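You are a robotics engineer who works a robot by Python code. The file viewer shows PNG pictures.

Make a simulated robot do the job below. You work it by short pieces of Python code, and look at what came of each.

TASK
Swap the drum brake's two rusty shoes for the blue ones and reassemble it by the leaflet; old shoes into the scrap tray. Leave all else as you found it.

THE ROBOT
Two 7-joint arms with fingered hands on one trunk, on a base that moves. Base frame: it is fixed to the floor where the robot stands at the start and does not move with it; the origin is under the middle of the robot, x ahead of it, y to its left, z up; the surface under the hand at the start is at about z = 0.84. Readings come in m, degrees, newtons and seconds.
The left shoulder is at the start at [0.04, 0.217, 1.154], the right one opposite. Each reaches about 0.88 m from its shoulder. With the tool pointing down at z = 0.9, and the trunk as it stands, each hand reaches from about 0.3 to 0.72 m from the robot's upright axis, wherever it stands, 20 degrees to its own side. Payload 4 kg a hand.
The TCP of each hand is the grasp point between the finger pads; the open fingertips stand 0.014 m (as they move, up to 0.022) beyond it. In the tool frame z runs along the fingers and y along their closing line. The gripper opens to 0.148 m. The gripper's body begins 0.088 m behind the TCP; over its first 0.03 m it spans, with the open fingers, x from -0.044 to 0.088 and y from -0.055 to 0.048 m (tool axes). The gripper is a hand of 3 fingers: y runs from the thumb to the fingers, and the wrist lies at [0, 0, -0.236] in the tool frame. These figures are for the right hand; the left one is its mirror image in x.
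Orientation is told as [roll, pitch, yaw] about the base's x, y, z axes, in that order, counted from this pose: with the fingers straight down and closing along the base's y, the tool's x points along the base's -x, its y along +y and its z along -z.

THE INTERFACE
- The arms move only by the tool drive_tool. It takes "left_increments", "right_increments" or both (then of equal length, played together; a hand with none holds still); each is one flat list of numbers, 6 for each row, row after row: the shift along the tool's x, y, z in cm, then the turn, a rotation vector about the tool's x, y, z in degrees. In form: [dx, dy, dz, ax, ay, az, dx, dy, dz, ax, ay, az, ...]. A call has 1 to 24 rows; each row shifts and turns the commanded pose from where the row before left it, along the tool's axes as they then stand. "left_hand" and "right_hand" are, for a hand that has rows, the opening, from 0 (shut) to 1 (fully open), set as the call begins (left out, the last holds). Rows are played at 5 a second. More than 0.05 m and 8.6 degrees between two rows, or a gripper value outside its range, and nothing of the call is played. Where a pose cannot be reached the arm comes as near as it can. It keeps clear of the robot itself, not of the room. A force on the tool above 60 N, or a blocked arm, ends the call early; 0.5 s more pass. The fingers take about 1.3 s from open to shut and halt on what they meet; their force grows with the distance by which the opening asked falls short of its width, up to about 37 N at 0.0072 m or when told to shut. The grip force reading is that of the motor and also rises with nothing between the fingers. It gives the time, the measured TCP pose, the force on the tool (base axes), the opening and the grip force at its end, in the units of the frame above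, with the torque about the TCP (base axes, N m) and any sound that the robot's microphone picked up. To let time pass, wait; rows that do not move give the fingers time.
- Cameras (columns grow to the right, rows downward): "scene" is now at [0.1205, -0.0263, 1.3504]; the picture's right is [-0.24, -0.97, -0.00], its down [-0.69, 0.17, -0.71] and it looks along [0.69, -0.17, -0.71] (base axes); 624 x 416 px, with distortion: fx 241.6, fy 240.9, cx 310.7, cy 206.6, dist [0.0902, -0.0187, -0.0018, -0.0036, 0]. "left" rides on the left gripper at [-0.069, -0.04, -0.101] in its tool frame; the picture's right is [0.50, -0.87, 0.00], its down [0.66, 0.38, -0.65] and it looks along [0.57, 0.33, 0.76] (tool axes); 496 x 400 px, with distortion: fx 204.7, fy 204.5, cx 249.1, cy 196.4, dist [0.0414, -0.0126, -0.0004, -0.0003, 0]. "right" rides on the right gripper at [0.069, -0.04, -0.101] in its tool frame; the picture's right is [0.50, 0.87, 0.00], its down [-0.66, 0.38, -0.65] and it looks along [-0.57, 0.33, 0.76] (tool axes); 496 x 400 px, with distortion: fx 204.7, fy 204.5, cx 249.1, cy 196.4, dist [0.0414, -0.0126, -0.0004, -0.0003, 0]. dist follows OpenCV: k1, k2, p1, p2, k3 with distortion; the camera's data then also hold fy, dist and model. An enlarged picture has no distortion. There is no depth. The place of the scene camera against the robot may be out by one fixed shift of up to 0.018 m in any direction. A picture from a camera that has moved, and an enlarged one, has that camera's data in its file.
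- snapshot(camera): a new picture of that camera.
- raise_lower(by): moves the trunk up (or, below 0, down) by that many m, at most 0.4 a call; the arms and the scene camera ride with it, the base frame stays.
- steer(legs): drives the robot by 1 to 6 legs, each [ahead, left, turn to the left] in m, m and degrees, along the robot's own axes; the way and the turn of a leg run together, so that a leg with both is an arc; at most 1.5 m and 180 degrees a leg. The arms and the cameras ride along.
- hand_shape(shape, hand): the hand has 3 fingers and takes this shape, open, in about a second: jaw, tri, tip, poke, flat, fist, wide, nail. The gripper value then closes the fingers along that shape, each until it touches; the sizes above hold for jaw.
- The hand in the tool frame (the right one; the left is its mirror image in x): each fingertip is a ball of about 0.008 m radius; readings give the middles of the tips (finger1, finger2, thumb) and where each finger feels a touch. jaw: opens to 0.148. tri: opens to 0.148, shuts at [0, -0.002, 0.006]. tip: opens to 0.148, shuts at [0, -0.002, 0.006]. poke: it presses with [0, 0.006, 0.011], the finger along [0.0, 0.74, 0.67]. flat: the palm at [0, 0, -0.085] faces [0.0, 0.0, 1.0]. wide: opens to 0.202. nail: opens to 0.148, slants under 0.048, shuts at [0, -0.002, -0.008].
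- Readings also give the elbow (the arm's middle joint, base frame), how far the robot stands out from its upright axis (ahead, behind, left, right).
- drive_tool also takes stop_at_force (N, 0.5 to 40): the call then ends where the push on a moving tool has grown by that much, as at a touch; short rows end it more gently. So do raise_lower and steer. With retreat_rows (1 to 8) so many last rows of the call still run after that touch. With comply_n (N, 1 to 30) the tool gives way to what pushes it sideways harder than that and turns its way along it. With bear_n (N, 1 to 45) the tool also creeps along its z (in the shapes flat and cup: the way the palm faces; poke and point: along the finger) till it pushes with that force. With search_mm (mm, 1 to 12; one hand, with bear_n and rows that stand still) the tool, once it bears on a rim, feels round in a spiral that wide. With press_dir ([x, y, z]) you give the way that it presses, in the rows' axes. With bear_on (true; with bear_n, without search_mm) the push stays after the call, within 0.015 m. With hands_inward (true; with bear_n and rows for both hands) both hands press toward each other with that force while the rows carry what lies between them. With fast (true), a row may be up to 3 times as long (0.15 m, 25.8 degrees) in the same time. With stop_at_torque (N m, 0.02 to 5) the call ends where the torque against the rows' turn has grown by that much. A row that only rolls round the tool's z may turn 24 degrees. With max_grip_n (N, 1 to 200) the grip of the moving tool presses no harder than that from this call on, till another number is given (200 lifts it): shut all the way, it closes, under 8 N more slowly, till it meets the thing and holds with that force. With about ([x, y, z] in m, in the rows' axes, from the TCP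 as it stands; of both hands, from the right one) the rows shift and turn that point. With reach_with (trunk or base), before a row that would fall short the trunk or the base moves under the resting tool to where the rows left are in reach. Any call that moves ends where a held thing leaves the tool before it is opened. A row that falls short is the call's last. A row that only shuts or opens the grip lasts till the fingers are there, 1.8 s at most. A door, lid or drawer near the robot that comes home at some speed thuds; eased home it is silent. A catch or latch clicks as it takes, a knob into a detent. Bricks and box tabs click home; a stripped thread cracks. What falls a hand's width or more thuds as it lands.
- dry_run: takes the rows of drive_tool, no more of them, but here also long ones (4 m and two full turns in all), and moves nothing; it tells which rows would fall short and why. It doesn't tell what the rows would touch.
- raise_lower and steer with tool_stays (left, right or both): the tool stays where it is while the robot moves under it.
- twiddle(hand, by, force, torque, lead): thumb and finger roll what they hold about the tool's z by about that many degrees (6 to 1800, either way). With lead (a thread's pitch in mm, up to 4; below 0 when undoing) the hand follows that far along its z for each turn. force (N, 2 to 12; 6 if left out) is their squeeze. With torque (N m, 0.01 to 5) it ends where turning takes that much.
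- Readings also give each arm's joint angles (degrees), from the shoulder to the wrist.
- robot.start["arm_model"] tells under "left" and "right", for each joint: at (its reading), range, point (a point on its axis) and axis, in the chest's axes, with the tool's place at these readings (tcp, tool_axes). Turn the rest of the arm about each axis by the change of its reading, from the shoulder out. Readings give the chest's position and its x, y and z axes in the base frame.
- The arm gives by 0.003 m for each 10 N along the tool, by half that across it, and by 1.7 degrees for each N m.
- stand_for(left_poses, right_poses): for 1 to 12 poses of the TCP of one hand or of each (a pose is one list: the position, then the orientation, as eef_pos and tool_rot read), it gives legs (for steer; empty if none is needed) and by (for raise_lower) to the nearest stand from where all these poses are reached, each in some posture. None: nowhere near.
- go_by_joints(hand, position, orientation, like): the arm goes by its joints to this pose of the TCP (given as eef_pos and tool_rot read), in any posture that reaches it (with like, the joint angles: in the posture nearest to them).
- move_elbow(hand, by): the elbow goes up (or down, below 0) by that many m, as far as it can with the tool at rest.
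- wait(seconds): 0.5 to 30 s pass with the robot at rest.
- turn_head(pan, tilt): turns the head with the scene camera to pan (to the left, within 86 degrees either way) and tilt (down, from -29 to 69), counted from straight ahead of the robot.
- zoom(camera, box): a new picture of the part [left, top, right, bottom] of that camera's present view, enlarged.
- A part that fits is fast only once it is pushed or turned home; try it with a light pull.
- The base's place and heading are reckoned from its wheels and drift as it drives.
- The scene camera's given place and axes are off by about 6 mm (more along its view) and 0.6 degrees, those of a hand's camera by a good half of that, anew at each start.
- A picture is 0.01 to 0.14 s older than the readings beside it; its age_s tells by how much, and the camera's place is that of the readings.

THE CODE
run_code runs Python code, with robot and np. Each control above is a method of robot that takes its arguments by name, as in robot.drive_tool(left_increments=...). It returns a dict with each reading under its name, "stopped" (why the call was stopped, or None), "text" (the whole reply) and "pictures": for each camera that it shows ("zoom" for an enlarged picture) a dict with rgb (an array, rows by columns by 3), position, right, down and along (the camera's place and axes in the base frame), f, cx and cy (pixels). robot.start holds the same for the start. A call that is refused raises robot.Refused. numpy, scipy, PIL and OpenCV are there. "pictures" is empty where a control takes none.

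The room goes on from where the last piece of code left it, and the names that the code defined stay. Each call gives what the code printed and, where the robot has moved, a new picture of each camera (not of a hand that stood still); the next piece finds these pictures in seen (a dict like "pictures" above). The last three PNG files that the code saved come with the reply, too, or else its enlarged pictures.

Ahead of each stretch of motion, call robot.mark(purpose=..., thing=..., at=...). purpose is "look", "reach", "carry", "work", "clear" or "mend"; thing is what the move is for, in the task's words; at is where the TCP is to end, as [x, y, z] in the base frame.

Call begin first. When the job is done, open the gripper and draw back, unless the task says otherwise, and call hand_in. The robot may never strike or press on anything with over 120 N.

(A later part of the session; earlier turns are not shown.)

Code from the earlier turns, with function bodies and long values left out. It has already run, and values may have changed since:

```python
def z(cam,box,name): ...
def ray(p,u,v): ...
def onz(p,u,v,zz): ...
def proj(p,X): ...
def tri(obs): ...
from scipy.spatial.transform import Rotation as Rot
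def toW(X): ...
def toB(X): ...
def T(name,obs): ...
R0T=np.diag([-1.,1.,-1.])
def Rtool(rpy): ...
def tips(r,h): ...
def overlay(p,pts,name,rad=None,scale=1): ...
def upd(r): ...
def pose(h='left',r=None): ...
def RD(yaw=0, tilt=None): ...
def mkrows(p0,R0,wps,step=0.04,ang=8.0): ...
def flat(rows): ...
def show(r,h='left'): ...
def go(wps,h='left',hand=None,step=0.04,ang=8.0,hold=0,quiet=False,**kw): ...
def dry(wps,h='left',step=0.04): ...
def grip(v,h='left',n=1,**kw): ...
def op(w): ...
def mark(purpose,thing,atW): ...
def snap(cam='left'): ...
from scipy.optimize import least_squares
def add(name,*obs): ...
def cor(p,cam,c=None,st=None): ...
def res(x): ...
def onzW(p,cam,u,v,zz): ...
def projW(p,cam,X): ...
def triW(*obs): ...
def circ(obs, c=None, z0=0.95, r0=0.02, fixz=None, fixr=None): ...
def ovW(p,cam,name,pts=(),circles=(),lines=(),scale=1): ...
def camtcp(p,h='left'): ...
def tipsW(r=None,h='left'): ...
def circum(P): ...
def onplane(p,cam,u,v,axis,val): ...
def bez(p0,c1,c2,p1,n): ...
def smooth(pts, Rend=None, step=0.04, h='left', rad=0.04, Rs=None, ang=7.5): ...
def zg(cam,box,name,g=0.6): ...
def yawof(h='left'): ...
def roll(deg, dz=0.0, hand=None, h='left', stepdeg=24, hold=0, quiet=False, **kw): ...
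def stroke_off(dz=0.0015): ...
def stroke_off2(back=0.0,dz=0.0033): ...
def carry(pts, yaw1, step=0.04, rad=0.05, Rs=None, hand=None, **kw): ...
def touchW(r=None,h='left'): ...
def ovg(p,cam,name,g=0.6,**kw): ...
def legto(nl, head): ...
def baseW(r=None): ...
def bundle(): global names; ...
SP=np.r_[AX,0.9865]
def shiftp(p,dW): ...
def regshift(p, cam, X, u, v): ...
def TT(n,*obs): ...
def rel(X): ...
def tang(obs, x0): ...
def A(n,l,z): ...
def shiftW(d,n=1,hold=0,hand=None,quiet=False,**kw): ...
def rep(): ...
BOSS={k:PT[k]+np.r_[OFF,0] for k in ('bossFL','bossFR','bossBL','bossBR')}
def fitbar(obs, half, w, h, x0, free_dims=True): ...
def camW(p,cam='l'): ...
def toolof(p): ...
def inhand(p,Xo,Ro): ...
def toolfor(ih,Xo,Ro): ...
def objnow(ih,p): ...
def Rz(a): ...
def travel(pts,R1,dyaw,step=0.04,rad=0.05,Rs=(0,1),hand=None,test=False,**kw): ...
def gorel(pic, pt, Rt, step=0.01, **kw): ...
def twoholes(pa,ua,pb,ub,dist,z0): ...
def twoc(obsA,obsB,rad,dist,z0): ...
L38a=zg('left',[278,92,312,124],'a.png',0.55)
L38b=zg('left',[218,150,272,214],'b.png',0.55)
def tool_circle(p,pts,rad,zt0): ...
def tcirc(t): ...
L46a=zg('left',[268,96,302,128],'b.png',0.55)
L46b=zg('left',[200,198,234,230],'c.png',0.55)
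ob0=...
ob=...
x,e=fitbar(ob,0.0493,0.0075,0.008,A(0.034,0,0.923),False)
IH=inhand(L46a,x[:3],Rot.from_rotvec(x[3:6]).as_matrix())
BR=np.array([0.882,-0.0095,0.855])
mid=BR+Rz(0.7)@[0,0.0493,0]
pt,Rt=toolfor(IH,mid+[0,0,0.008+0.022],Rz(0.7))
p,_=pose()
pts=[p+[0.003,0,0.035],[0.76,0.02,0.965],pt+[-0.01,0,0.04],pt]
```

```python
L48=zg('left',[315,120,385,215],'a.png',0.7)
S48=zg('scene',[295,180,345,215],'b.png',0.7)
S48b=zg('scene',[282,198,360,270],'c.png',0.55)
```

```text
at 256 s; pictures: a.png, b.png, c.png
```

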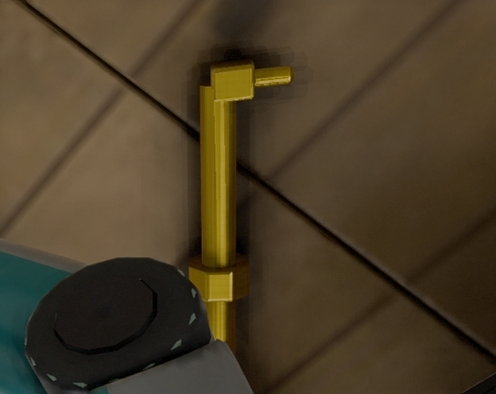

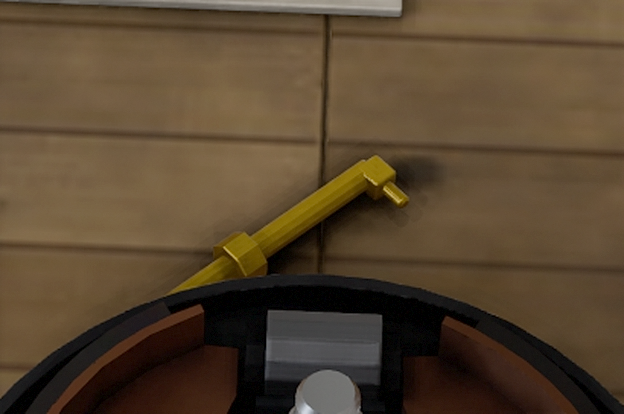

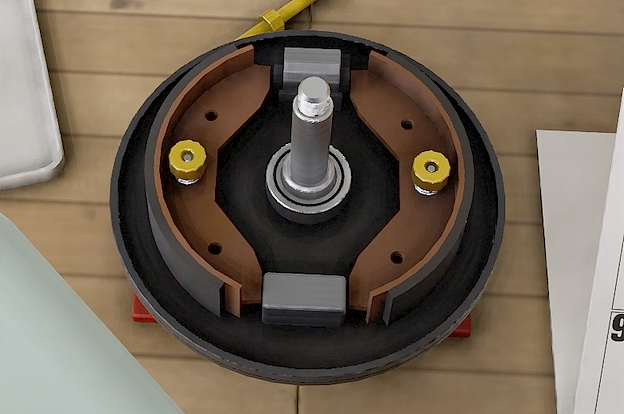

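```python
d4=regshift(S48,'s',SP,328,393); S48r=shiftp(S48,d4); print(d4)
for n,a,b in [('pin tip',(405,203),(291,74)),('pin root',(387,187),(255,76)),('block outer top',(376,156),(213,67)),('block outer bot',(394,171),(251,62)),('wheel',(240,254),(218,277))]:
    X,e=triW(('s',S48r,*a),('l',L48,*b)); print(n,X,e)
d5=regshift(S48b,'s',SP,314,87); S48br=shiftp(S48b,d5)
for n,(u,v) in dict(Lfar=(211,115),Lnear=(215,249),Rfar=(407,124),Rnear=(397,257)).items(): print(n,rel(onzW(S48br,'s',u,v,0.9045)))
print([rel(onzW(S48br,'s',u,v,0.923)) for u,v in [(187,155),(431,166)]])
```

```text
[ 0.0012 -0.0004  0.0008]
pin tip [ 0.749  -0.0271  0.8465] [1.1 1.1]
pin root [ 0.7545 -0.022   0.8463] [1.3 1.3]
block outer top [ 0.7634 -0.0185  0.8491] [1.4 1.4]
block outer bot [ 0.758  -0.0239  0.8495] [1.5 1.5]
wheel [0.726  0.0187 0.8485] [1.4 1.4]
Lfar [0.0346 0.0507 0.9045]
Lnear [-0.0401  0.0425  0.9045]
Rfar [ 0.0356 -0.0477  0.9045]
Rnear [-0.0386 -0.0433  0.9045]
[array([-0.0005,  0.0587,  0.923 ]), array([ 0.001 , -0.0577,  0.923 ])]
at 256 s; pictures: none, as the robot has not moved
```

```python
Wh=np.array([0.726,0.0187,0.848]); Eb=np.array([0.7607,-0.0212,0.849]); ub=(Eb-Wh)/np.linalg.norm(Eb-Wh); ab=np.degrees(np.arctan2(ub[1],ub[0])); print(ab)
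def hdir(a): return np.array([np.cos(np.radians(a)),np.sin(np.radians(a)),0])
def lean(az,deg): return list(np.cross([0,0,1.],hdir(az))*deg)   # wrist leans toward azimuth az
sa=ab-90  # single finger's azimuth
RP=RD(sa+90,lean(sa+180,5))
G=Wh+ub*0.029+hdir(sa+180)*0.003
mark('mend','adjuster strut',[G[0],G[1],0.856])
pts=[[G[0]+0.01,G[1],0.94],[G[0],G[1],0.885]]
print(travel(pts,RP,-20,test=True))
r=travel(pts,RP,-20,hand=op(0.024),step=0.025); print(tipsW())
L49=zg('left',[185,60,335,235],'a.png',0.7)
S49=zg('scene',[290,165,350,215],'b.png',0.7)
```

```text
-48.98735810808168
every row is in reach
left fingertips at the last pose, as now bent (base frame): [[0.693, -0.297, 0.878], [0.688, -0.285, 0.877], [0.681, -0.293, 0.878]]
left t 258.5 W [ 0.7483 -0.0002  0.884 ] rpy [ -5.2   0.2 -48.8] F [-0.   0.3  0.1] M [ 0.05 -0.01 -0.04] w 0.0238 g 0.0 stop None
    {"left joints allow a turn about the tool's z of": [90.0, -260.0]}
[[ 0.7666 -0.0064  0.8771]
 [ 0.7431  0.0194  0.8772]
 [ 0.732  -0.0137  0.88  ]]
at 258 s; pictures: scene, left, a.png, b.png
```

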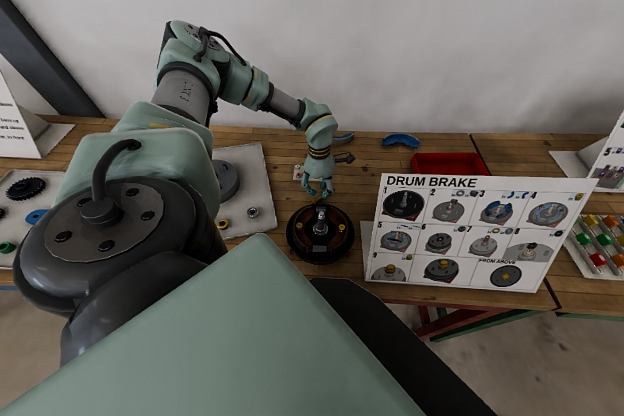

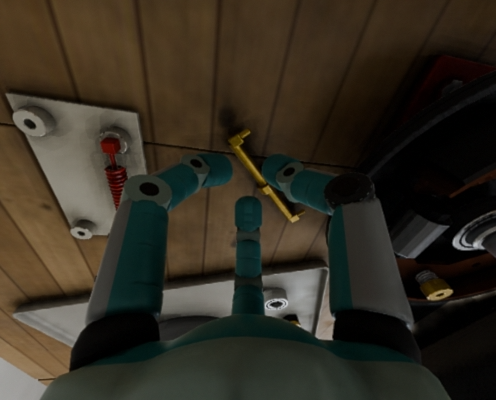

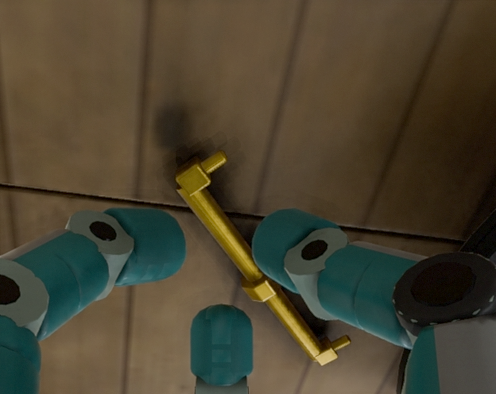

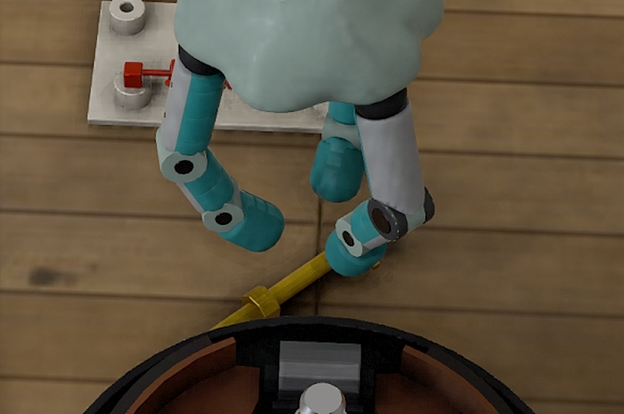

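```python
a,b=twoholes(L49,(225,156),L49,(350,338),0.0986,0.847); print(a,b)
print(triW(('l',L49,225,156),('l',L48,291,74)),triW(('l',L49,259,287),('l',L48,218,277)))
for u,v in [(198,198),(240,257),(285,315),(315,350)]: print(onzW(L49,'l',u,v,0.847))
P1=onzW(L49,'l',198,198,0.8475); P2=onzW(L49,'l',315,350,0.845); ub=(P1-P2); ub[2]=0; ub/=np.linalg.norm(ub); print(np.degrees(np.arctan2(ub[1],ub[0])))
Wh=onzW(L49,'l',259,287,0.847); print(Wh)
nb=np.cross([0,0,1.],ub)  # toward the pair
Wh=Wh-nb*((Wh-P1)@nb)
G=Wh+ub*0.029+nb*0.004; print(G,toolof(L49)[0])
r=gorel(L49,np.array([G[0],G[1],0.866]),RP,step=0.007)
r=shiftW([0,0,-0.014],n=9,stop_at_force=2); print(tipsW(),touchW())
L50=zg('left',[185,100,335,250],'a.png',0.7)
```

```text
[ 0.7481 -0.0272  0.8464] [0.6787 0.0428 0.8464]
(array([ 0.749 , -0.0283,  0.8492]), array([0.4, 0.4])) (array([0.728 , 0.0151, 0.8558]), array([0., 0.]))
[ 0.7544 -0.012   0.847 ]
[0.7355 0.0087 0.847 ]
[0.7111 0.0334 0.847 ]
[0.6924 0.051  0.847 ]
-45.80067776663354
[0.7252 0.0211 0.847 ]
[0.7467 0.0015 0.847 ] [ 0.7481 -0.001   0.8834]
left t 259.6 W [0.7457 0.0016 0.8671] rpy [ -5.   -0.4 -49.3] F [ 0.1 -0.2 -0.2] M [ 0.01  0.06 -0.03] w 0.0239 g 0.0 stop None
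    {"left joints allow a turn about the tool's z of": [90.0, -260.0]}
left t 261.8 W [0.7455 0.0014 0.8563] rpy [ -4.9  -0.2 -49.4] F [-0.2 -0.8  2. ] M [ 0.01  0.   -0.01] w 0.0235 g 0.0 stop stopped in row 9 (left hand): the force on the tool changed by as much as was asked; the commanded pose now lies on the row's line, as far along as the tool got
    {'left_touch': [[-0.014, 0.0131, 0.0152], [0.0144, 0.0124, 0.0141], None], "left joints allow a turn about the tool's z of": [90.0, -260.0], 'stopped in row 9 (left hand)': "the force on the tool changed by as much as was asked; the commanded pose now lies on the row's line, as far along as the tool got"}
[[ 0.7638 -0.0049  0.8496]
 [ 0.7418  0.0206  0.8493]
 [ 0.7291 -0.0119  0.8522]] [array([ 0.7636, -0.0016,  0.8401]), array([0.7446, 0.0196, 0.8411])]
at 262 s; pictures: scene, left, a.png
```

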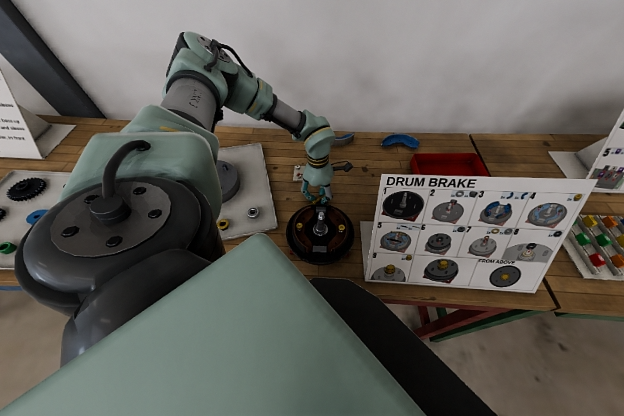

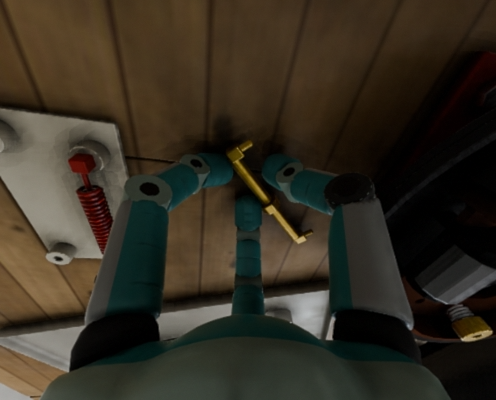

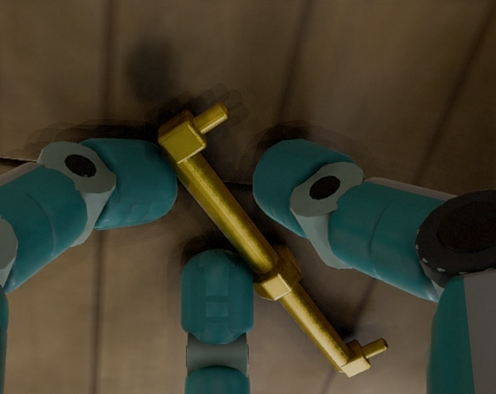

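```python
r=shiftW([0,0,0.0004],n=1,hold=6,hand=0,max_grip_n=10); print(tipsW(),touchW())
L51=zg('left',[185,100,335,250],'a.png',0.7)
r=shiftW([0,0,0.012],n=4,hold=3); print(tipsW(),touchW())
L52=zg('left',[185,100,335,250],'b.png',0.7)
```

```text
left t 263.8 W [0.746  0.0033 0.8572] rpy [ -5.   -0.3 -49.4] F [-0.3 -0.4  2.1] M [-0.    0.01  0.  ] w 0.0031 g 5.4 stop None
    {'left_mean force': [0.36, -0.03, 1.9], 'left_touch': [None, None, [-0.0001, -0.0075, 0.0088]], 'right_mean force': [0.03, -0.06, 0.14], "left joints allow a turn about the tool's z of": [90.0, -260.0]}
[[ 0.7534  0.0005  0.8511]
 [ 0.7436  0.0099  0.8509]
 [ 0.7354 -0.0059  0.8524]] [array([ 0.7399, -0.0022,  0.8491])]
left t 265.2 W [0.7464 0.002  0.8646] rpy [ -5.   -0.2 -49.4] F [0.4 0.4 0.1] M [-0.    0.03  0.  ] w 0.0018 g 10.1 stop stopped in row 5 (left hand): the held thing left the tool; the commanded pose is now the measured one
    {"left joints allow a turn about the tool's z of": [90.0, -260.0], 'stopped in row 5 (left hand)': 'the held thing left the tool; the commanded pose is now the measured one'}
[[ 0.751  -0.0009  0.8586]
 [ 0.7433  0.0074  0.8589]
 [ 0.7387 -0.0041  0.8601]] []
at 265 s; pictures: scene, left, a.png, b.png
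```

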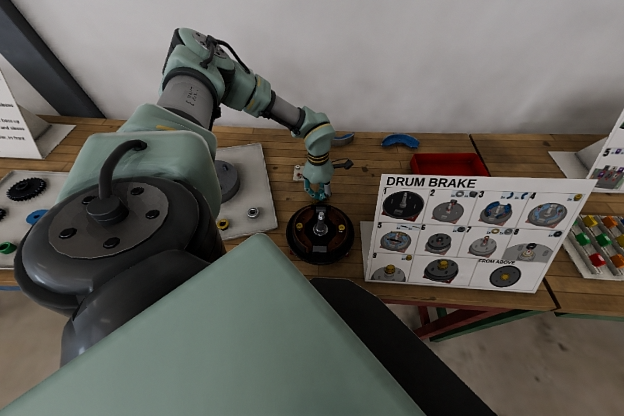

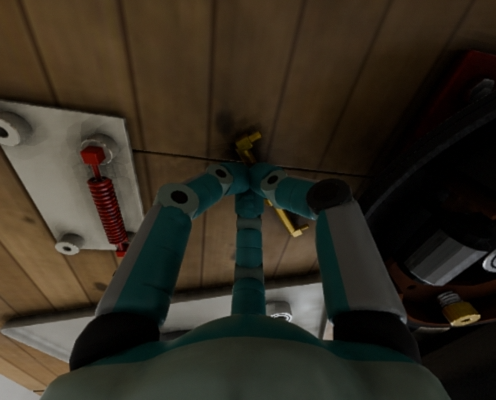

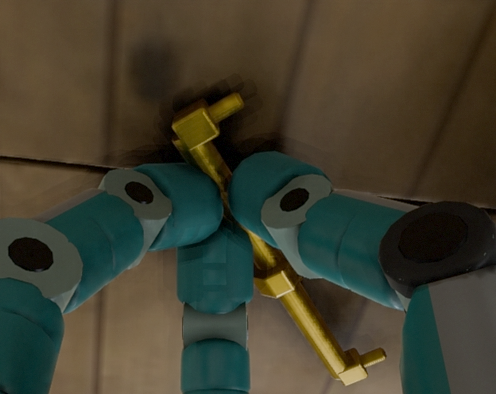

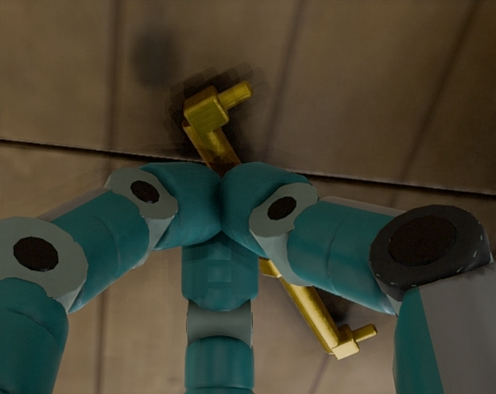

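```python
RP=RD(-48)
r=go([([0.752,0.0,0.925],RP,0.03)],hand=op(0.02))
r=upd(robot.hand_shape(shape='nail',hand='left'))
r=shiftW([0,0,-0.001],n=1,hold=3,hand=op(0.024)); print(r['left_fingertips'])
r=go([([0.746,0.002,0.868],RP,0.02)])
L53=zg('left',[185,80,335,240],'a.png',0.7)
S53=zg('scene',[290,165,350,215],'b.png',0.7)
```

```text
left t 266.3 W [ 0.7505 -0.0019  0.9268] rpy [ -0.1  -0.2 -48. ] F [-0.8 -0.4 -0.2] M [0.01 0.   0.  ] w 0.0201 g 0.1 stop None
    {"left joints allow a turn about the tool's z of": [90.0, -260.0]}
left t 268.6 W [ 0.7522 -0.0005  0.9258] rpy [ -0.1  -0.1 -48. ] F [ 0.1  0.4 -0.5] M [ 0.02  0.01 -0.02] w 0.0714 g 0.1 stop None
    {'left_mean force': [-0.13, -0.09, -0.2], 'right_mean force': [0.05, 0.21, -0.11], "left joints allow a turn about the tool's z of": [90.0, -260.0]}
[[-0.0322, 0.0197, -0.0008], [0.0319, 0.0179, -0.0008], [0.0004, -0.0489, 0.0064]]
left t 269.9 W [0.7459 0.0023 0.8672] rpy [ -0.1  -0.1 -48. ] F [ 0.3 -0.2  0.1] M [-0.02 -0.01 -0.02] w 0.0247 g 0.1 stop None
    {"left joints allow a turn about the tool's z of": [100.0, -260.0]}
at 270 s; pictures: scene, left, a.png, b.png
```

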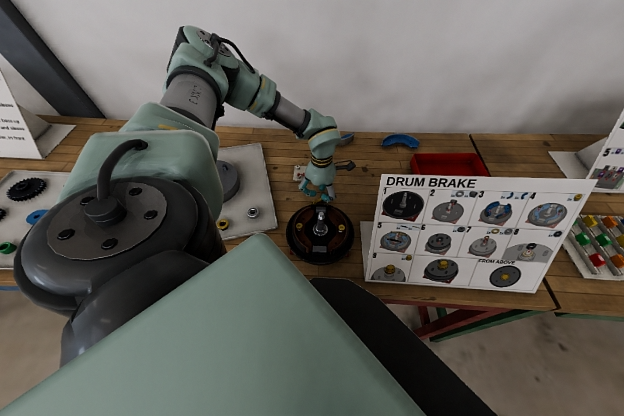

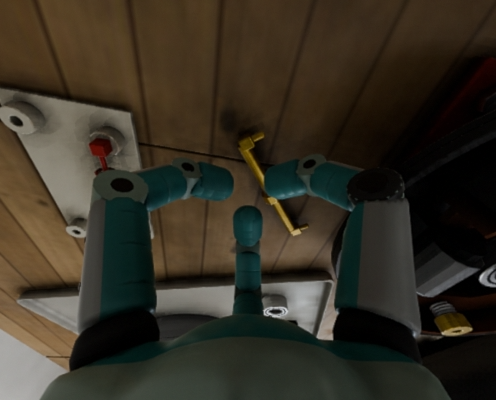

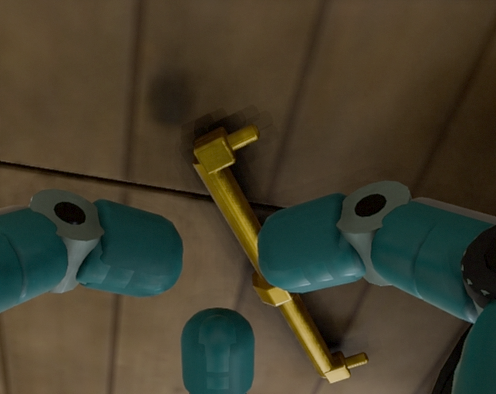

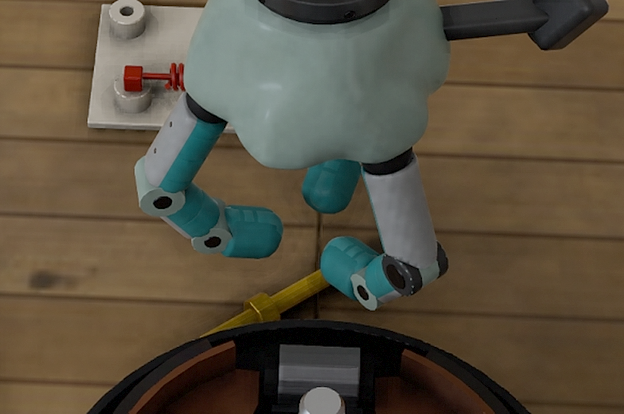

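```python
P1=onzW(L53,'l',217,180,0.8445); P2=onzW(L53,'l',325,365,0.849); ub=(P1-P2); ub[2]=0; ub/=np.linalg.norm(ub); print(np.degrees(np.arctan2(ub[1],ub[0])),P1,P2)
Wh=onzW(L53,'l',271,291,0.848); nb=np.cross([0,0,1.],ub); Wh=Wh-nb*((Wh-P1)@nb)
G=Wh+ub*0.026+nb*0.0035; print(Wh,G,toolof(L53)[0])
r=gorel(L53,np.array([G[0],G[1],0.849]),RP,step=0.005,stop_at_force=3)
r=shiftW([0,0,-0.012],n=7,stop_at_force=2.5); print(tipsW(),touchW())
L54=zg('left',[185,110,335,260],'a.png',0.7)
```

```text
-50.06979578673873 [ 0.7491 -0.0133  0.8445] [0.6953 0.0509 0.849 ]
[0.722 0.019 0.848] [0.7414 0.0013 0.848 ] [0.7465 0.0004 0.867 ]
left t 271.2 W [0.7413 0.0031 0.8483] rpy [  0.2   0.3 -47.6] F [-0.8  0.5 -0.2] M [ 0.04 -0.02  0.  ] w 0.0232 g 0.0 stop None
    {"left joints allow a turn about the tool's z of": [100.0, -260.0]}
left t 273.2 W [0.7402 0.0031 0.8399] rpy [  0.3   0.4 -47.6] F [ 0.4 -0.   1. ] M [ 0.01 -0.02 -0.01] w 0.0238 g 0.1 stop stopped in row 7 (left hand): the force on the tool changed by as much as was asked; the commanded pose now lies on the row's line, as far along as the tool got
    {'left_touch': [[-0.0159, 0.0083, 0.0003], None, None], "left joints allow a turn about the tool's z of": [100.0, -260.0], 'stopped in row 7 (left hand)': "the force on the tool changed by as much as was asked; the commanded pose now lies on the row's line, as far along as the tool got"}
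[[ 0.759  -0.0026  0.8481]
 [ 0.7359  0.0217  0.8485]
 [ 0.7257 -0.0108  0.8481]] [array([ 0.7571, -0.0031,  0.8395])]
at 273 s; pictures: scene, left, a.png
```

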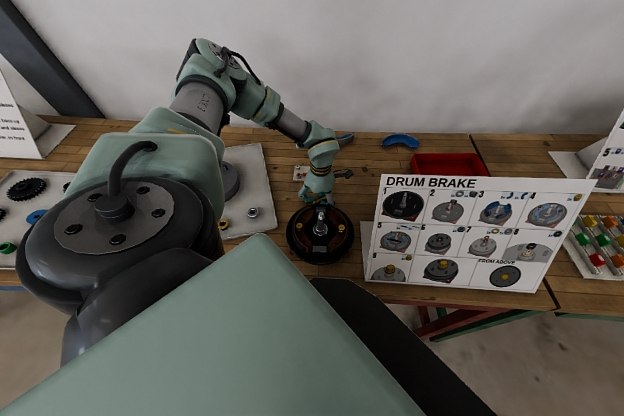

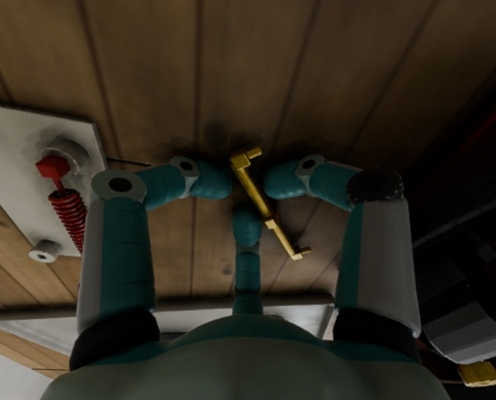

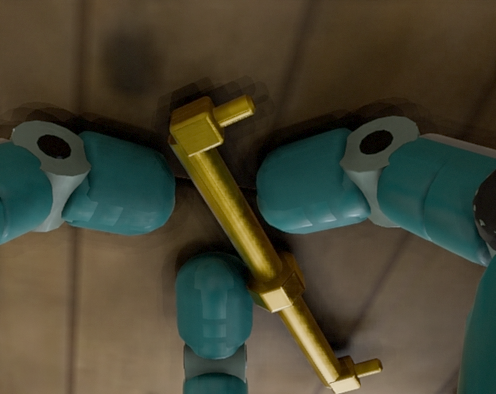

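```python
r=upd(robot.drive_tool(left_increments=[0]*6*2,left_hand=0.0,max_grip_n=5,bear_n=3)); show(r); print(tipsW(),touchW(),r['left_fingertips'])
r=upd(robot.wait(seconds=0.6)); show(r); print(r['left_fingertips'])
L55=zg('left',[185,110,335,260],'a.png',0.7)
r=shiftW([0,0,0.010],n=3,hold=3); print(tipsW(),touchW(),r['left_fingertips'])
L56=zg('left',[185,110,335,260],'b.png',0.7)
```

```text
left t 274.6 W [0.7401 0.0032 0.8388] rpy [  0.2   0.4 -47.6] F [-0.1 -0.   0.2] M [0.03 0.02 0.  ] w 0.0107 g 5.4 stop None
    {'left_mean force': [0.2, -0.58, 2.41], 'left_touch': [[-0.0063, -0.002, -0.0089], [0.0084, -0.0008, -0.0091], [-0.0001, -0.0099, -0.0066]], 'right_mean force': [-0.36, -0.29, 0.28], "left joints allow a turn about the tool's z of": [100.0, -260.0]}
[[ 0.7485  0.0007  0.848 ]
 [ 0.7382  0.0138  0.8485]
 [ 0.7285 -0.0069  0.848 ]] [array([ 0.7429, -0.0028,  0.8476]), array([0.7338, 0.0088, 0.848 ]), array([ 0.7328, -0.0036,  0.8454])] [[-0.0075, 0.0046, -0.0092], [0.0091, 0.0058, -0.0096], [0.0004, -0.0153, -0.0093]]
left t 275.2 W [0.74   0.0032 0.8388] rpy [  0.2   0.4 -47.6] F [-0.  -1.   1.1] M [-0.04  0.03  0.02] w 0.01 g 4.9 stop None
    {'left_mean force': [0.11, -0.56, 1.61], 'left_touch': [[-0.0056, -0.0008, -0.0093], [0.0071, 0.0007, -0.0088], [0.0, -0.0116, -0.0077]], 'right_mean force': [0.14, -0.1, 0.03]}
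[[-0.0075, 0.0046, -0.0092], [0.0083, 0.0053, -0.01], [0.0004, -0.0153, -0.0093]]
left t 276.4 W [0.7401 0.0025 0.8491] rpy [  0.1   0.4 -47.6] F [ 0.5  0.8 -0.5] M [-0.   -0.04  0.01] w 0.0091 g 5.2 stop None
    {'left_mean force': [0.08, -0.19, 0.02], 'left_touch': [[-0.006, -0.0005, -0.0094], [0.0072, 0.0005, -0.0072], [0.0002, -0.0087, -0.0076]], 'right_mean force': [-0.03, -0.08, 0.02], "left joints allow a turn about the tool's z of": [100.0, -260.0]}
[[ 0.7476 -0.0001  0.8575]
 [ 0.7385  0.0113  0.8589]
 [ 0.729  -0.0073  0.8567]] [array([ 0.7438, -0.0024,  0.8585]), array([0.7356, 0.0081, 0.8564]), array([ 0.7335, -0.0033,  0.8567])] [[-0.0069, 0.0038, -0.0084], [0.0077, 0.0048, -0.0097], [0.0003, -0.0148, -0.0076]]
at 276 s; pictures: scene, left, a.png, b.png
```

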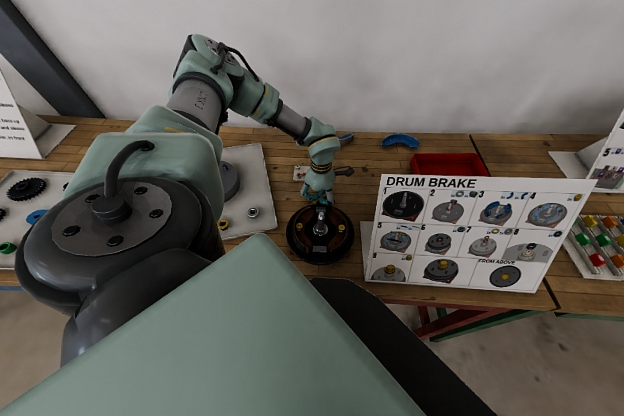

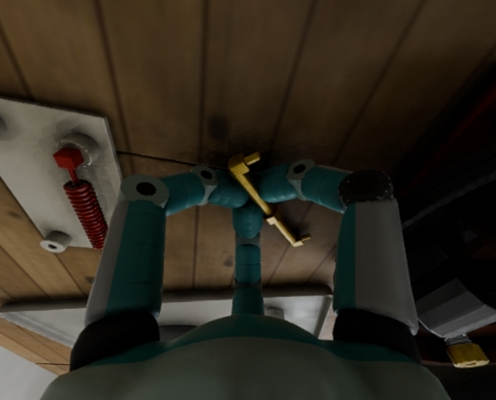

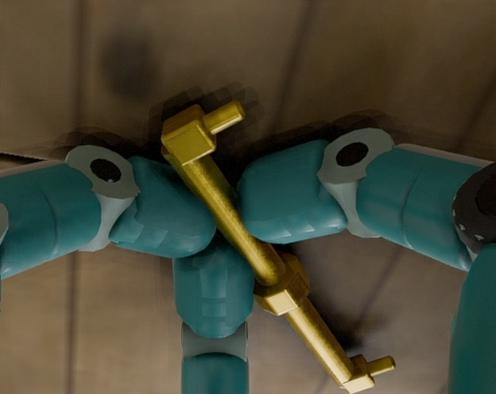

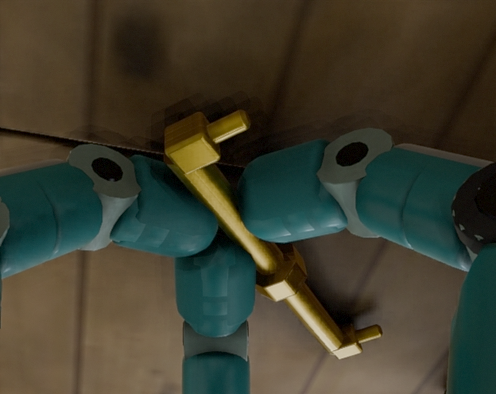

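```python
r=grip(0,n=4,max_grip_n=18); print(r['left_fingertips'])
L57=zg('left',[185,110,335,260],'a.png',0.7)
r=shiftW([0.002,0,0.018],n=4,hold=3); print(tipsW(),touchW(),r['left_fingertips'])
L58=zg('left',[185,110,335,260],'b.png',0.7)
S58=zg('scene',[290,165,350,215],'c.png',0.7)
```

```text
left t 277.3 W [0.74   0.0021 0.8492] rpy [  0.1   0.4 -47.6] F [-0.1 -0.1  0.2] M [ 0.02 -0.03  0.01] w 0.0064 g 17.8 stop None
    {'left_mean force': [-0.12, -0.43, -0.21], 'left_touch': [[-0.0031, 0.0021, -0.0082], [0.0025, 0.0024, -0.0064], [0.0003, -0.0088, -0.0085]], 'right_mean force': [0.03, 0.18, -0.02], "left joints allow a turn about the tool's z of": [100.0, -260.0]}
[[-0.0047, 0.0036, -0.0103], [0.0056, 0.0049, -0.0099], [-0.0007, -0.0141, -0.0085]]
left t 278.8 W [0.7413 0.0034 0.8675] rpy [  0.2   0.3 -47.7] F [-0.3 -0.2 -0.2] M [-0.02 -0.03  0.02] w 0.0065 g 17.8 stop None
    {'left_mean force': [0.27, -0.07, -0.16], 'left_touch': [[-0.002, 0.0016, -0.0084], [0.0019, 0.0019, -0.0056], [0.0, -0.0091, -0.0084]], 'right_mean force': [-0.33, -0.05, 0.21], "left joints allow a turn about the tool's z of": [100.0, -260.0]}
[[ 0.7471  0.0023  0.8778]
 [ 0.7412  0.0108  0.8774]
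 [ 0.7313 -0.0066  0.8759]] [array([0.7438, 0.003 , 0.8759]), array([0.7414, 0.0061, 0.8731]), array([ 0.7346, -0.0028,  0.8759])] [[-0.0047, 0.0036, -0.0103], [0.0056, 0.0049, -0.0099], [-0.0007, -0.0141, -0.0085]]
at 279 s; pictures: scene, left, a.png, b.png, c.png
```

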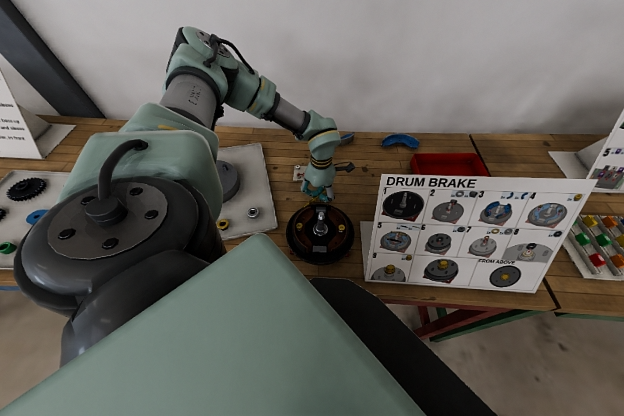

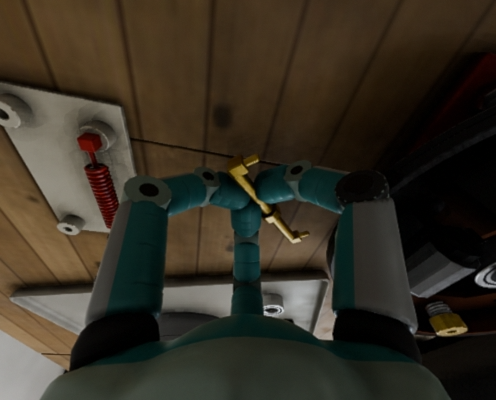

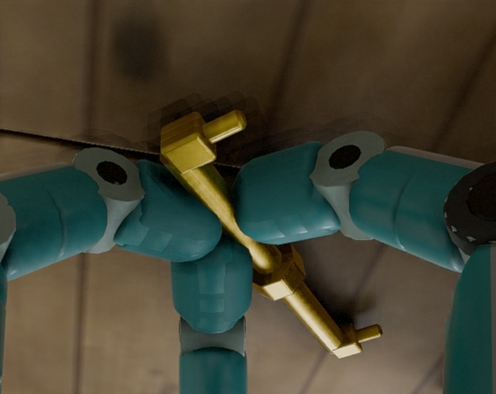

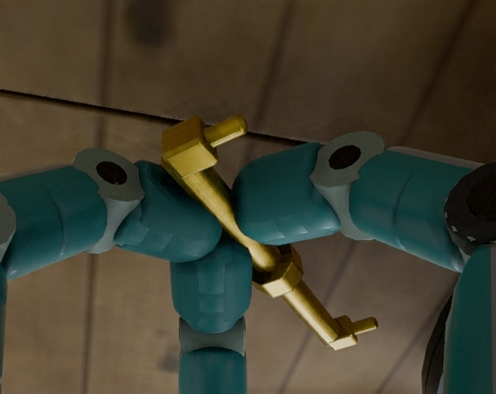

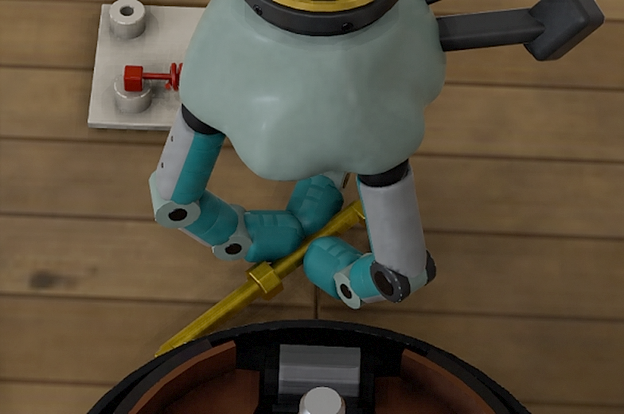

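```python
r=upd(robot.wait(seconds=1.5)); show(r)
L59=zg('left',[185,110,335,260],'a.png',0.7)
L59a=zg('left',[222,145,264,185],'b.png',0.7)
L59b=zg('left',[278,215,314,250],'c.png',0.7)
```

```text
left t 280.3 W [0.7412 0.0033 0.8674] rpy [  0.2   0.3 -47.7] F [-1.   0.  -0.5] M [ 0.03 -0.03  0.01] w 0.0065 g 18.4 stop None
    {'left_mean force': [0.27, 0.02, -0.69], 'left_touch': [[-0.002, 0.0014, -0.0076], [0.0023, 0.0019, -0.0055], [0.0, -0.0091, -0.0082]], 'right_mean force': [0.08, -0.26, 0.04]}
at 280 s; pictures: scene, a.png, b.png, c.png
```

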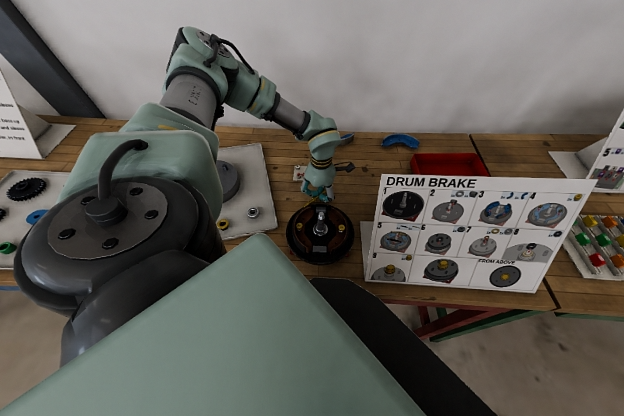

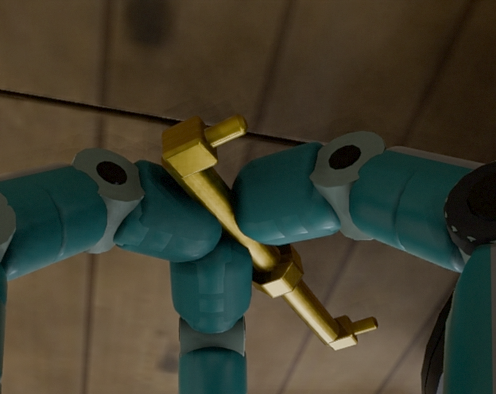

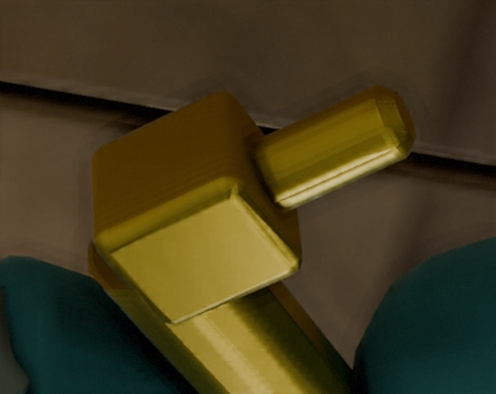

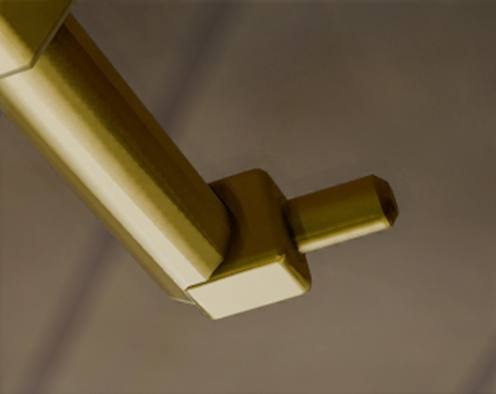

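```python
def fitobj(obs,R0,X0,dims,free=()):
    # obs: (cam,pic,fn(dims)->object point,u,v)
    keys=list(free)
    def f(x):
        R=Rot.from_rotvec(x[3:6]).as_matrix()@R0; d=dict(dims); d.update(zip(keys,x[6:])); out=[]
        for cam,p,fn,u,v in obs: out+=list((projW(p,cam,x[:3]+R@np.array(fn(d)))[0]-[u,v])/(2.0 if cam=='l' else 5.0))
        return out+[(x[6+i]-dims[k])/0.002 for i,k in enumerate(keys)]
    s=least_squares(f,np.r_[X0,0,0,0,[dims[k] for k in keys]],x_scale=[.001]*3+[.01]*3+[.001]*len(keys))
    return s.x[:3],Rot.from_rotvec(s.x[3:6]).as_matrix()@R0,dict(zip(keys,np.round(s.x[6:],4))),np.round(s.fun,1)
def cn(e,dn,do,b): return lambda d:[dn*d['w']/2,e*(d['half']+do*d['w']/2),-b*d['h']]
def pin(e): return lambda d:[0,e*d['half'],-d['h']-d['pin']]
STD=dict(half=0.0493,w=0.0075,h=0.008,pin=0.008)
ob=[('l',L59a,cn(-1,-1,1,0),96,249),('l',L59a,cn(-1,-1,1,1),237,180),('l',L59a,cn(-1,-1,-1,1),303,268),('l',L59a,cn(-1,-1,-1,0),168,326),('l',L59a,cn(-1,1,1,0),90,152),('l',L59a,cn(-1,1,1,1),231,88),('l',L59a,pin(-1),402,123),
    ('l',L59b,cn(1,-1,-1,0),183,288),('l',L59b,cn(1,-1,-1,1),284,255),('l',L59b,cn(1,-1,1,1),312,290),('l',L59b,cn(1,-1,1,0),213,322),('l',L59b,cn(1,1,-1,1),264,166),('l',L59b,pin(1),388,200)]
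R0_=np.stack([[0,0,-1],hdir(130),hdir(40)],1)
Xo,Ro,dd,e=fitobj(ob,R0_,np.array([0.722,0.02,0.87]),STD,('w','h','pin')); print(Xo,Ro,dd,e)
STD.update(dd)
print('droop',np.degrees(np.arcsin(Ro[2,1])),'pins elev',np.degrees(np.arcsin(-Ro[2,2])))
IH=inhand(L59a,Xo,Ro); print(IH[0], Ro.T@(tipsW().mean(0)-Xo))
```

```text
[0.7237 0.0169 0.871 ] [[ 0.1198 -0.6372  0.7613]
 [-0.1713  0.7421  0.6481]
 [-0.9779 -0.2081 -0.0202]] {'w': np.float64(0.0072), 'h': np.float64(0.0083), 'pin': np.float64(0.0078)} [-0.1 -0.9  0.1  1.4  0.7  0.7  0.1  1.3  1.6 -0.  -1.2 -0.1 -1.  -2.3 -1.1 -0.9  1.3  0.1  0.7  0.  -1.3 -1.2  0.2  1.7  0.   0.3 -0.1  0.2 -0.1]
droop -12.010452314556828 pins elev 1.1586931752180725
[ 0.0226 -0.0039 -0.0038] [-0.0014 -0.0225  0.0025]
at 280 s; pictures: none, as the robot has not moved
```

```python
HUB=np.array([0.7745,0.3655,0.905])
a_s=165; el=np.radians(27)
zo=-(hdir(a_s)*np.cos(el)+np.array([0,0,-np.sin(el)])); yo=hdir(a_s-90); Rg=np.stack([np.cross(yo,zo),yo,zo],1)
axis_c=HUB+[0,0,0.004]-yo*0.010-hdir(a_s)*0.004
AXOFF=np.array([0,0,-0.0025])   # bar axis in the strut's frame
pt,Rt=toolfor(IH,axis_c-Rg@AXOFF+[0,0,0.028],Rg); print(pt,Rt[:,2],Rot.from_matrix(Rt@R0T).as_euler('xyz',degrees=True))
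p,_=pose()
pts=[p+[0.012,0,0.075],[0.77,0.18,0.975],pt+[0,0,0.035],pt]
print(travel(pts,Rt,-55,Rs=(0.2,0.9),test=True))
mark('mend','adjuster strut',pt-[0,0,0.028])
r=travel(pts,Rt,-55,Rs=(0.2,0.9),step=0.028)
L60=zg('left',[165,90,345,280],'a.png',0.7)
S60=zg('scene',[180,150,250,210],'b.png',0.7)
```

```text
[0.7803 0.3318 0.9328] [ 0.5034  0.086  -0.8598] [ 29.1876   9.9903 -97.5605]
every row is in reach
left fingertips at the last pose, as now bent (base frame): [[0.844, -0.004, 0.941], [0.85, 0.005, 0.944], [0.834, 0.01, 0.932]]
left t 284.2 W [0.7814 0.3322 0.9328] rpy [ 29.6   9.8 -97.4] F [ 0.8 -0.1 -0.2] M [-0.02  0.02  0.03] w 0.0068 g 18.4 stop None
    {'left_touch': [[-0.0027, 0.002, -0.0078], None, [-0.0006, -0.0076, -0.0077]], "left joints allow a turn about the tool's z of": [70.0, -350.0]}
at 284 s; pictures: scene, left, a.png, b.png
```

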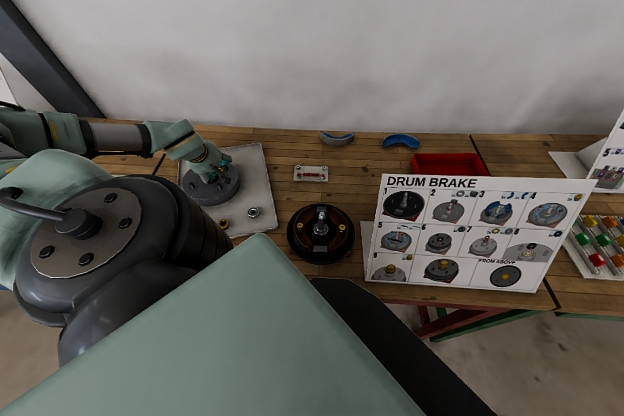

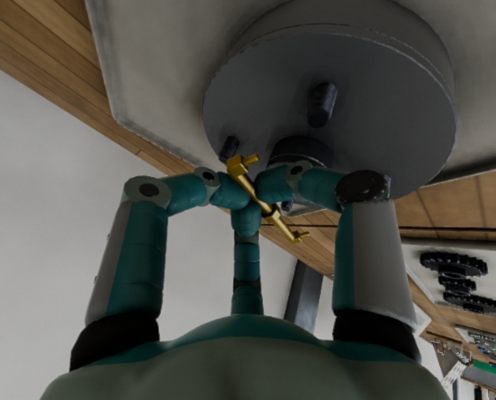

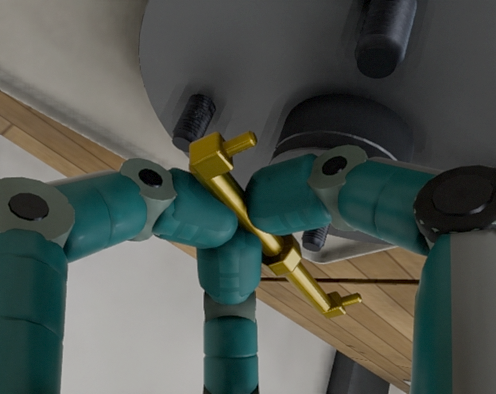

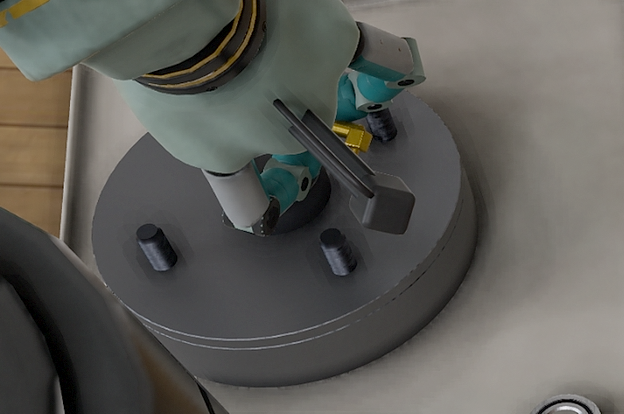

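```python
st={'FR':(378,57),'BR':(184,143),'BL':(313,243)}
for zz in (0.902,0.904,0.906):
    Q={k:onzW(L60,'l',*uv,zz) for k,uv in st.items()}
    print(zz,Q,np.linalg.norm(Q['FR']-Q['BR']),np.linalg.norm(Q['BL']-Q['BR']),(Q['FR']+Q['BL'])/2)
print(triW(('l',L60,378,57),('s',S60,332,237)),onzW(S60,'s',147,232,0.904),onzW(S60,'s',332,237,0.904))
Xo,Ro=objnow(IH,L60); print(Xo+Ro@AXOFF,Ro[:,1],axis_c)
print(projW(L60,'l',Xo+Ro@np.array(pin(1)(STD))),projW(L60,'l',Xo+Ro@np.array(pin(-1)(STD))))
```

```text
0.902 {'FR': array([0.7318, 0.3213, 0.902 ]), 'BR': array([0.818 , 0.3255, 0.902 ]), 'BL': array([0.8115, 0.4079, 0.902 ])} 0.08631818178778833 0.0826526255222688 [0.7716 0.3646 0.902 ]
0.904 {'FR': array([0.7306, 0.32  , 0.904 ]), 'BR': array([0.8149, 0.324 , 0.904 ]), 'BL': array([0.8085, 0.4045, 0.904 ])} 0.0843534050864048 0.08077128430804376 [0.7696 0.3623 0.904 ]
0.906 {'FR': array([0.7295, 0.3186, 0.906 ]), 'BR': array([0.8118, 0.3226, 0.906 ]), 'BL': array([0.8056, 0.4012, 0.906 ])} 0.08238862838502105 0.07888994309381868 [0.7675 0.3599 0.906 ]
(array([0.7349, 0.3255, 0.8987]), array([1.8, 1.8])) [0.7295 0.4109 0.904 ] [0.7322 0.3245 0.904 ]
[0.7771 0.3555 0.9358] [ 0.2588  0.9659 -0.0052] [0.7758 0.3548 0.909 ]
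[[359.3872 296.1016]] [[255.2252 137.9934]]
at 284 s; pictures: none, as the robot has not moved
```

```python
r=shiftW([-0.0025,0,-0.017],n=4,stop_at_force=2)
if not r['stopped']: r=shiftW([0,0,-0.014],n=9,stop_at_force=1.5)
print(tipsW(),touchW())
L61=zg('left',[165,90,345,280],'a.png',0.7)
S61=zg('scene',[180,150,250,210],'b.png',0.7)
Xo,Ro=objnow(IH,L61); print(Xo+Ro@AXOFF)
```

```text
left t 286.2 W [0.7793 0.3321 0.9149] rpy [ 29.5   9.8 -97.5] F [1.  0.4 0. ] M [-0.02  0.    0.01] w 0.0068 g 18.3 stop None
    {'left_touch': [[-0.0021, 0.0025, -0.0079], None, [-0.0011, -0.0083, -0.0078]], "left joints allow a turn about the tool's z of": [70.0, -350.0]}
left t 288.4 W [0.7786 0.3318 0.9059] rpy [ 29.5   9.8 -97.5] F [-0.1  0.3  0. ] M [-0.06 -0.01  0.01] w 0.0068 g 17.8 stop stopped in row 8 (left hand): the force on the tool changed by as much as was asked; the commanded pose now lies on the row's line, as far along as the tool got
    {'left_touch': [[-0.0023, 0.0033, -0.0071], None, [0.0002, -0.0085, -0.0075]], "left joints allow a turn about the tool's z of": [60.0, -340.0], 'stopped in row 8 (left hand)': "the force on the tool changed by as much as was asked; the commanded pose now lies on the row's line, as far along as the tool got"}
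[[0.7759 0.3257 0.9157]
 [0.7785 0.3355 0.9177]
 [0.7626 0.3346 0.9074]] [array([0.7776, 0.3284, 0.9132]), array([0.7676, 0.3331, 0.9082])]
[0.7739 0.3553 0.909 ]
at 288 s; pictures: scene, left, a.png, b.png
```

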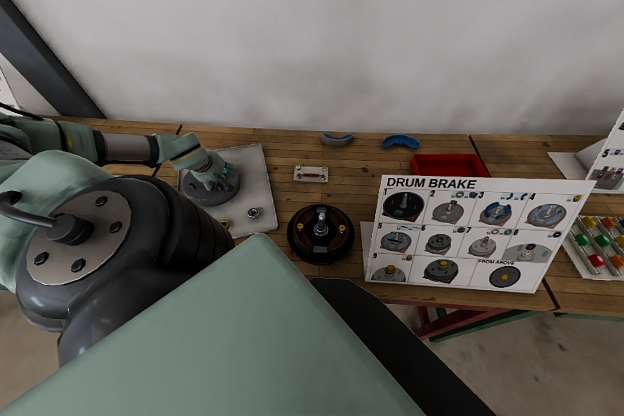

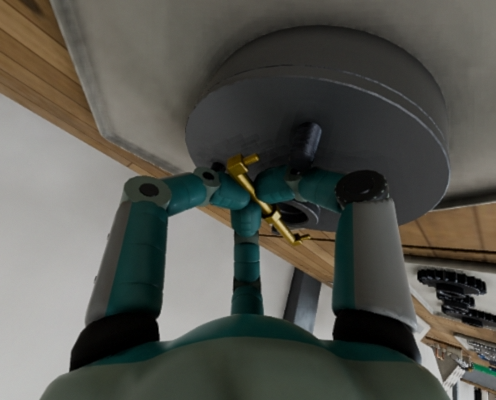

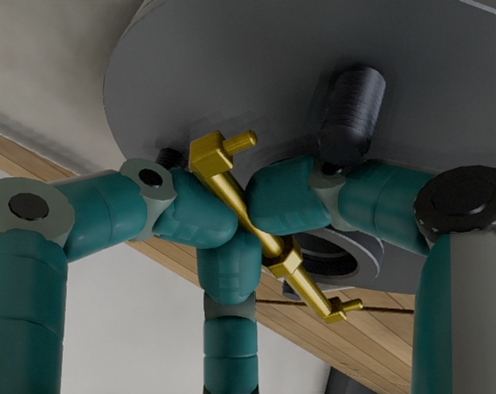

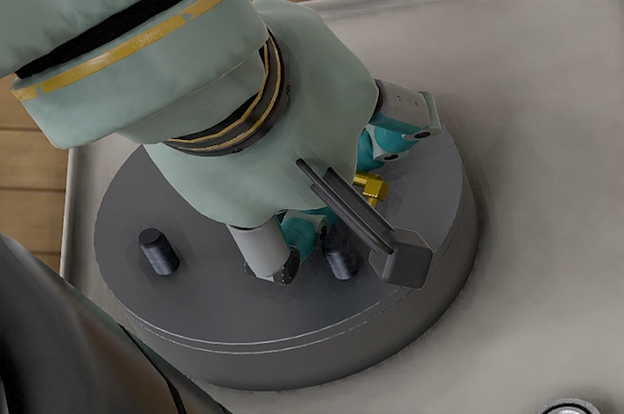

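```python
p,_=pose(); mark('clear','adjuster strut',p+[-0.012,0,0.05])
r=grip(op(0.024),n=2); print(tipsW())
L62=zg('left',[165,90,345,280],'a.png',0.7)
r=shiftW([-0.012,0.003,0.05],n=5,hold=2)
L63=zg('left',[165,60,375,260],'b.png',0.7)
S63=zg('scene',[180,150,250,210],'c.png',0.7)
```

```text
left t 289.7 W [0.7783 0.3318 0.9061] rpy [ 29.5   9.8 -97.5] F [0.1 0.7 0. ] M [ 0.01 -0.01  0.  ] w 0.0244 g 0.1 stop None
    {'left_mean force': [0.19, 0.08, -0.45], 'right_mean force': [0.03, -0.01, 0.01], "left joints allow a turn about the tool's z of": [60.0, -340.0]}
[[0.7803 0.3124 0.9146]
 [0.7857 0.3468 0.9207]
 [0.7572 0.3349 0.9031]]
left t 291.4 W [0.7655 0.3347 0.9565] rpy [ 29.5   9.8 -97.5] F [ 0.4  1.  -0.4] M [ 0.02  0.03 -0.02] w 0.0239 g 0.1 stop None
    {'left_mean force': [-0.82, 0.21, 0.13], 'right_mean force': [0.21, -0.38, 0.23], "left joints allow a turn about the tool's z of": [70.0, -350.0]}
at 291 s; pictures: scene, left, a.png, b.png, c.png
```

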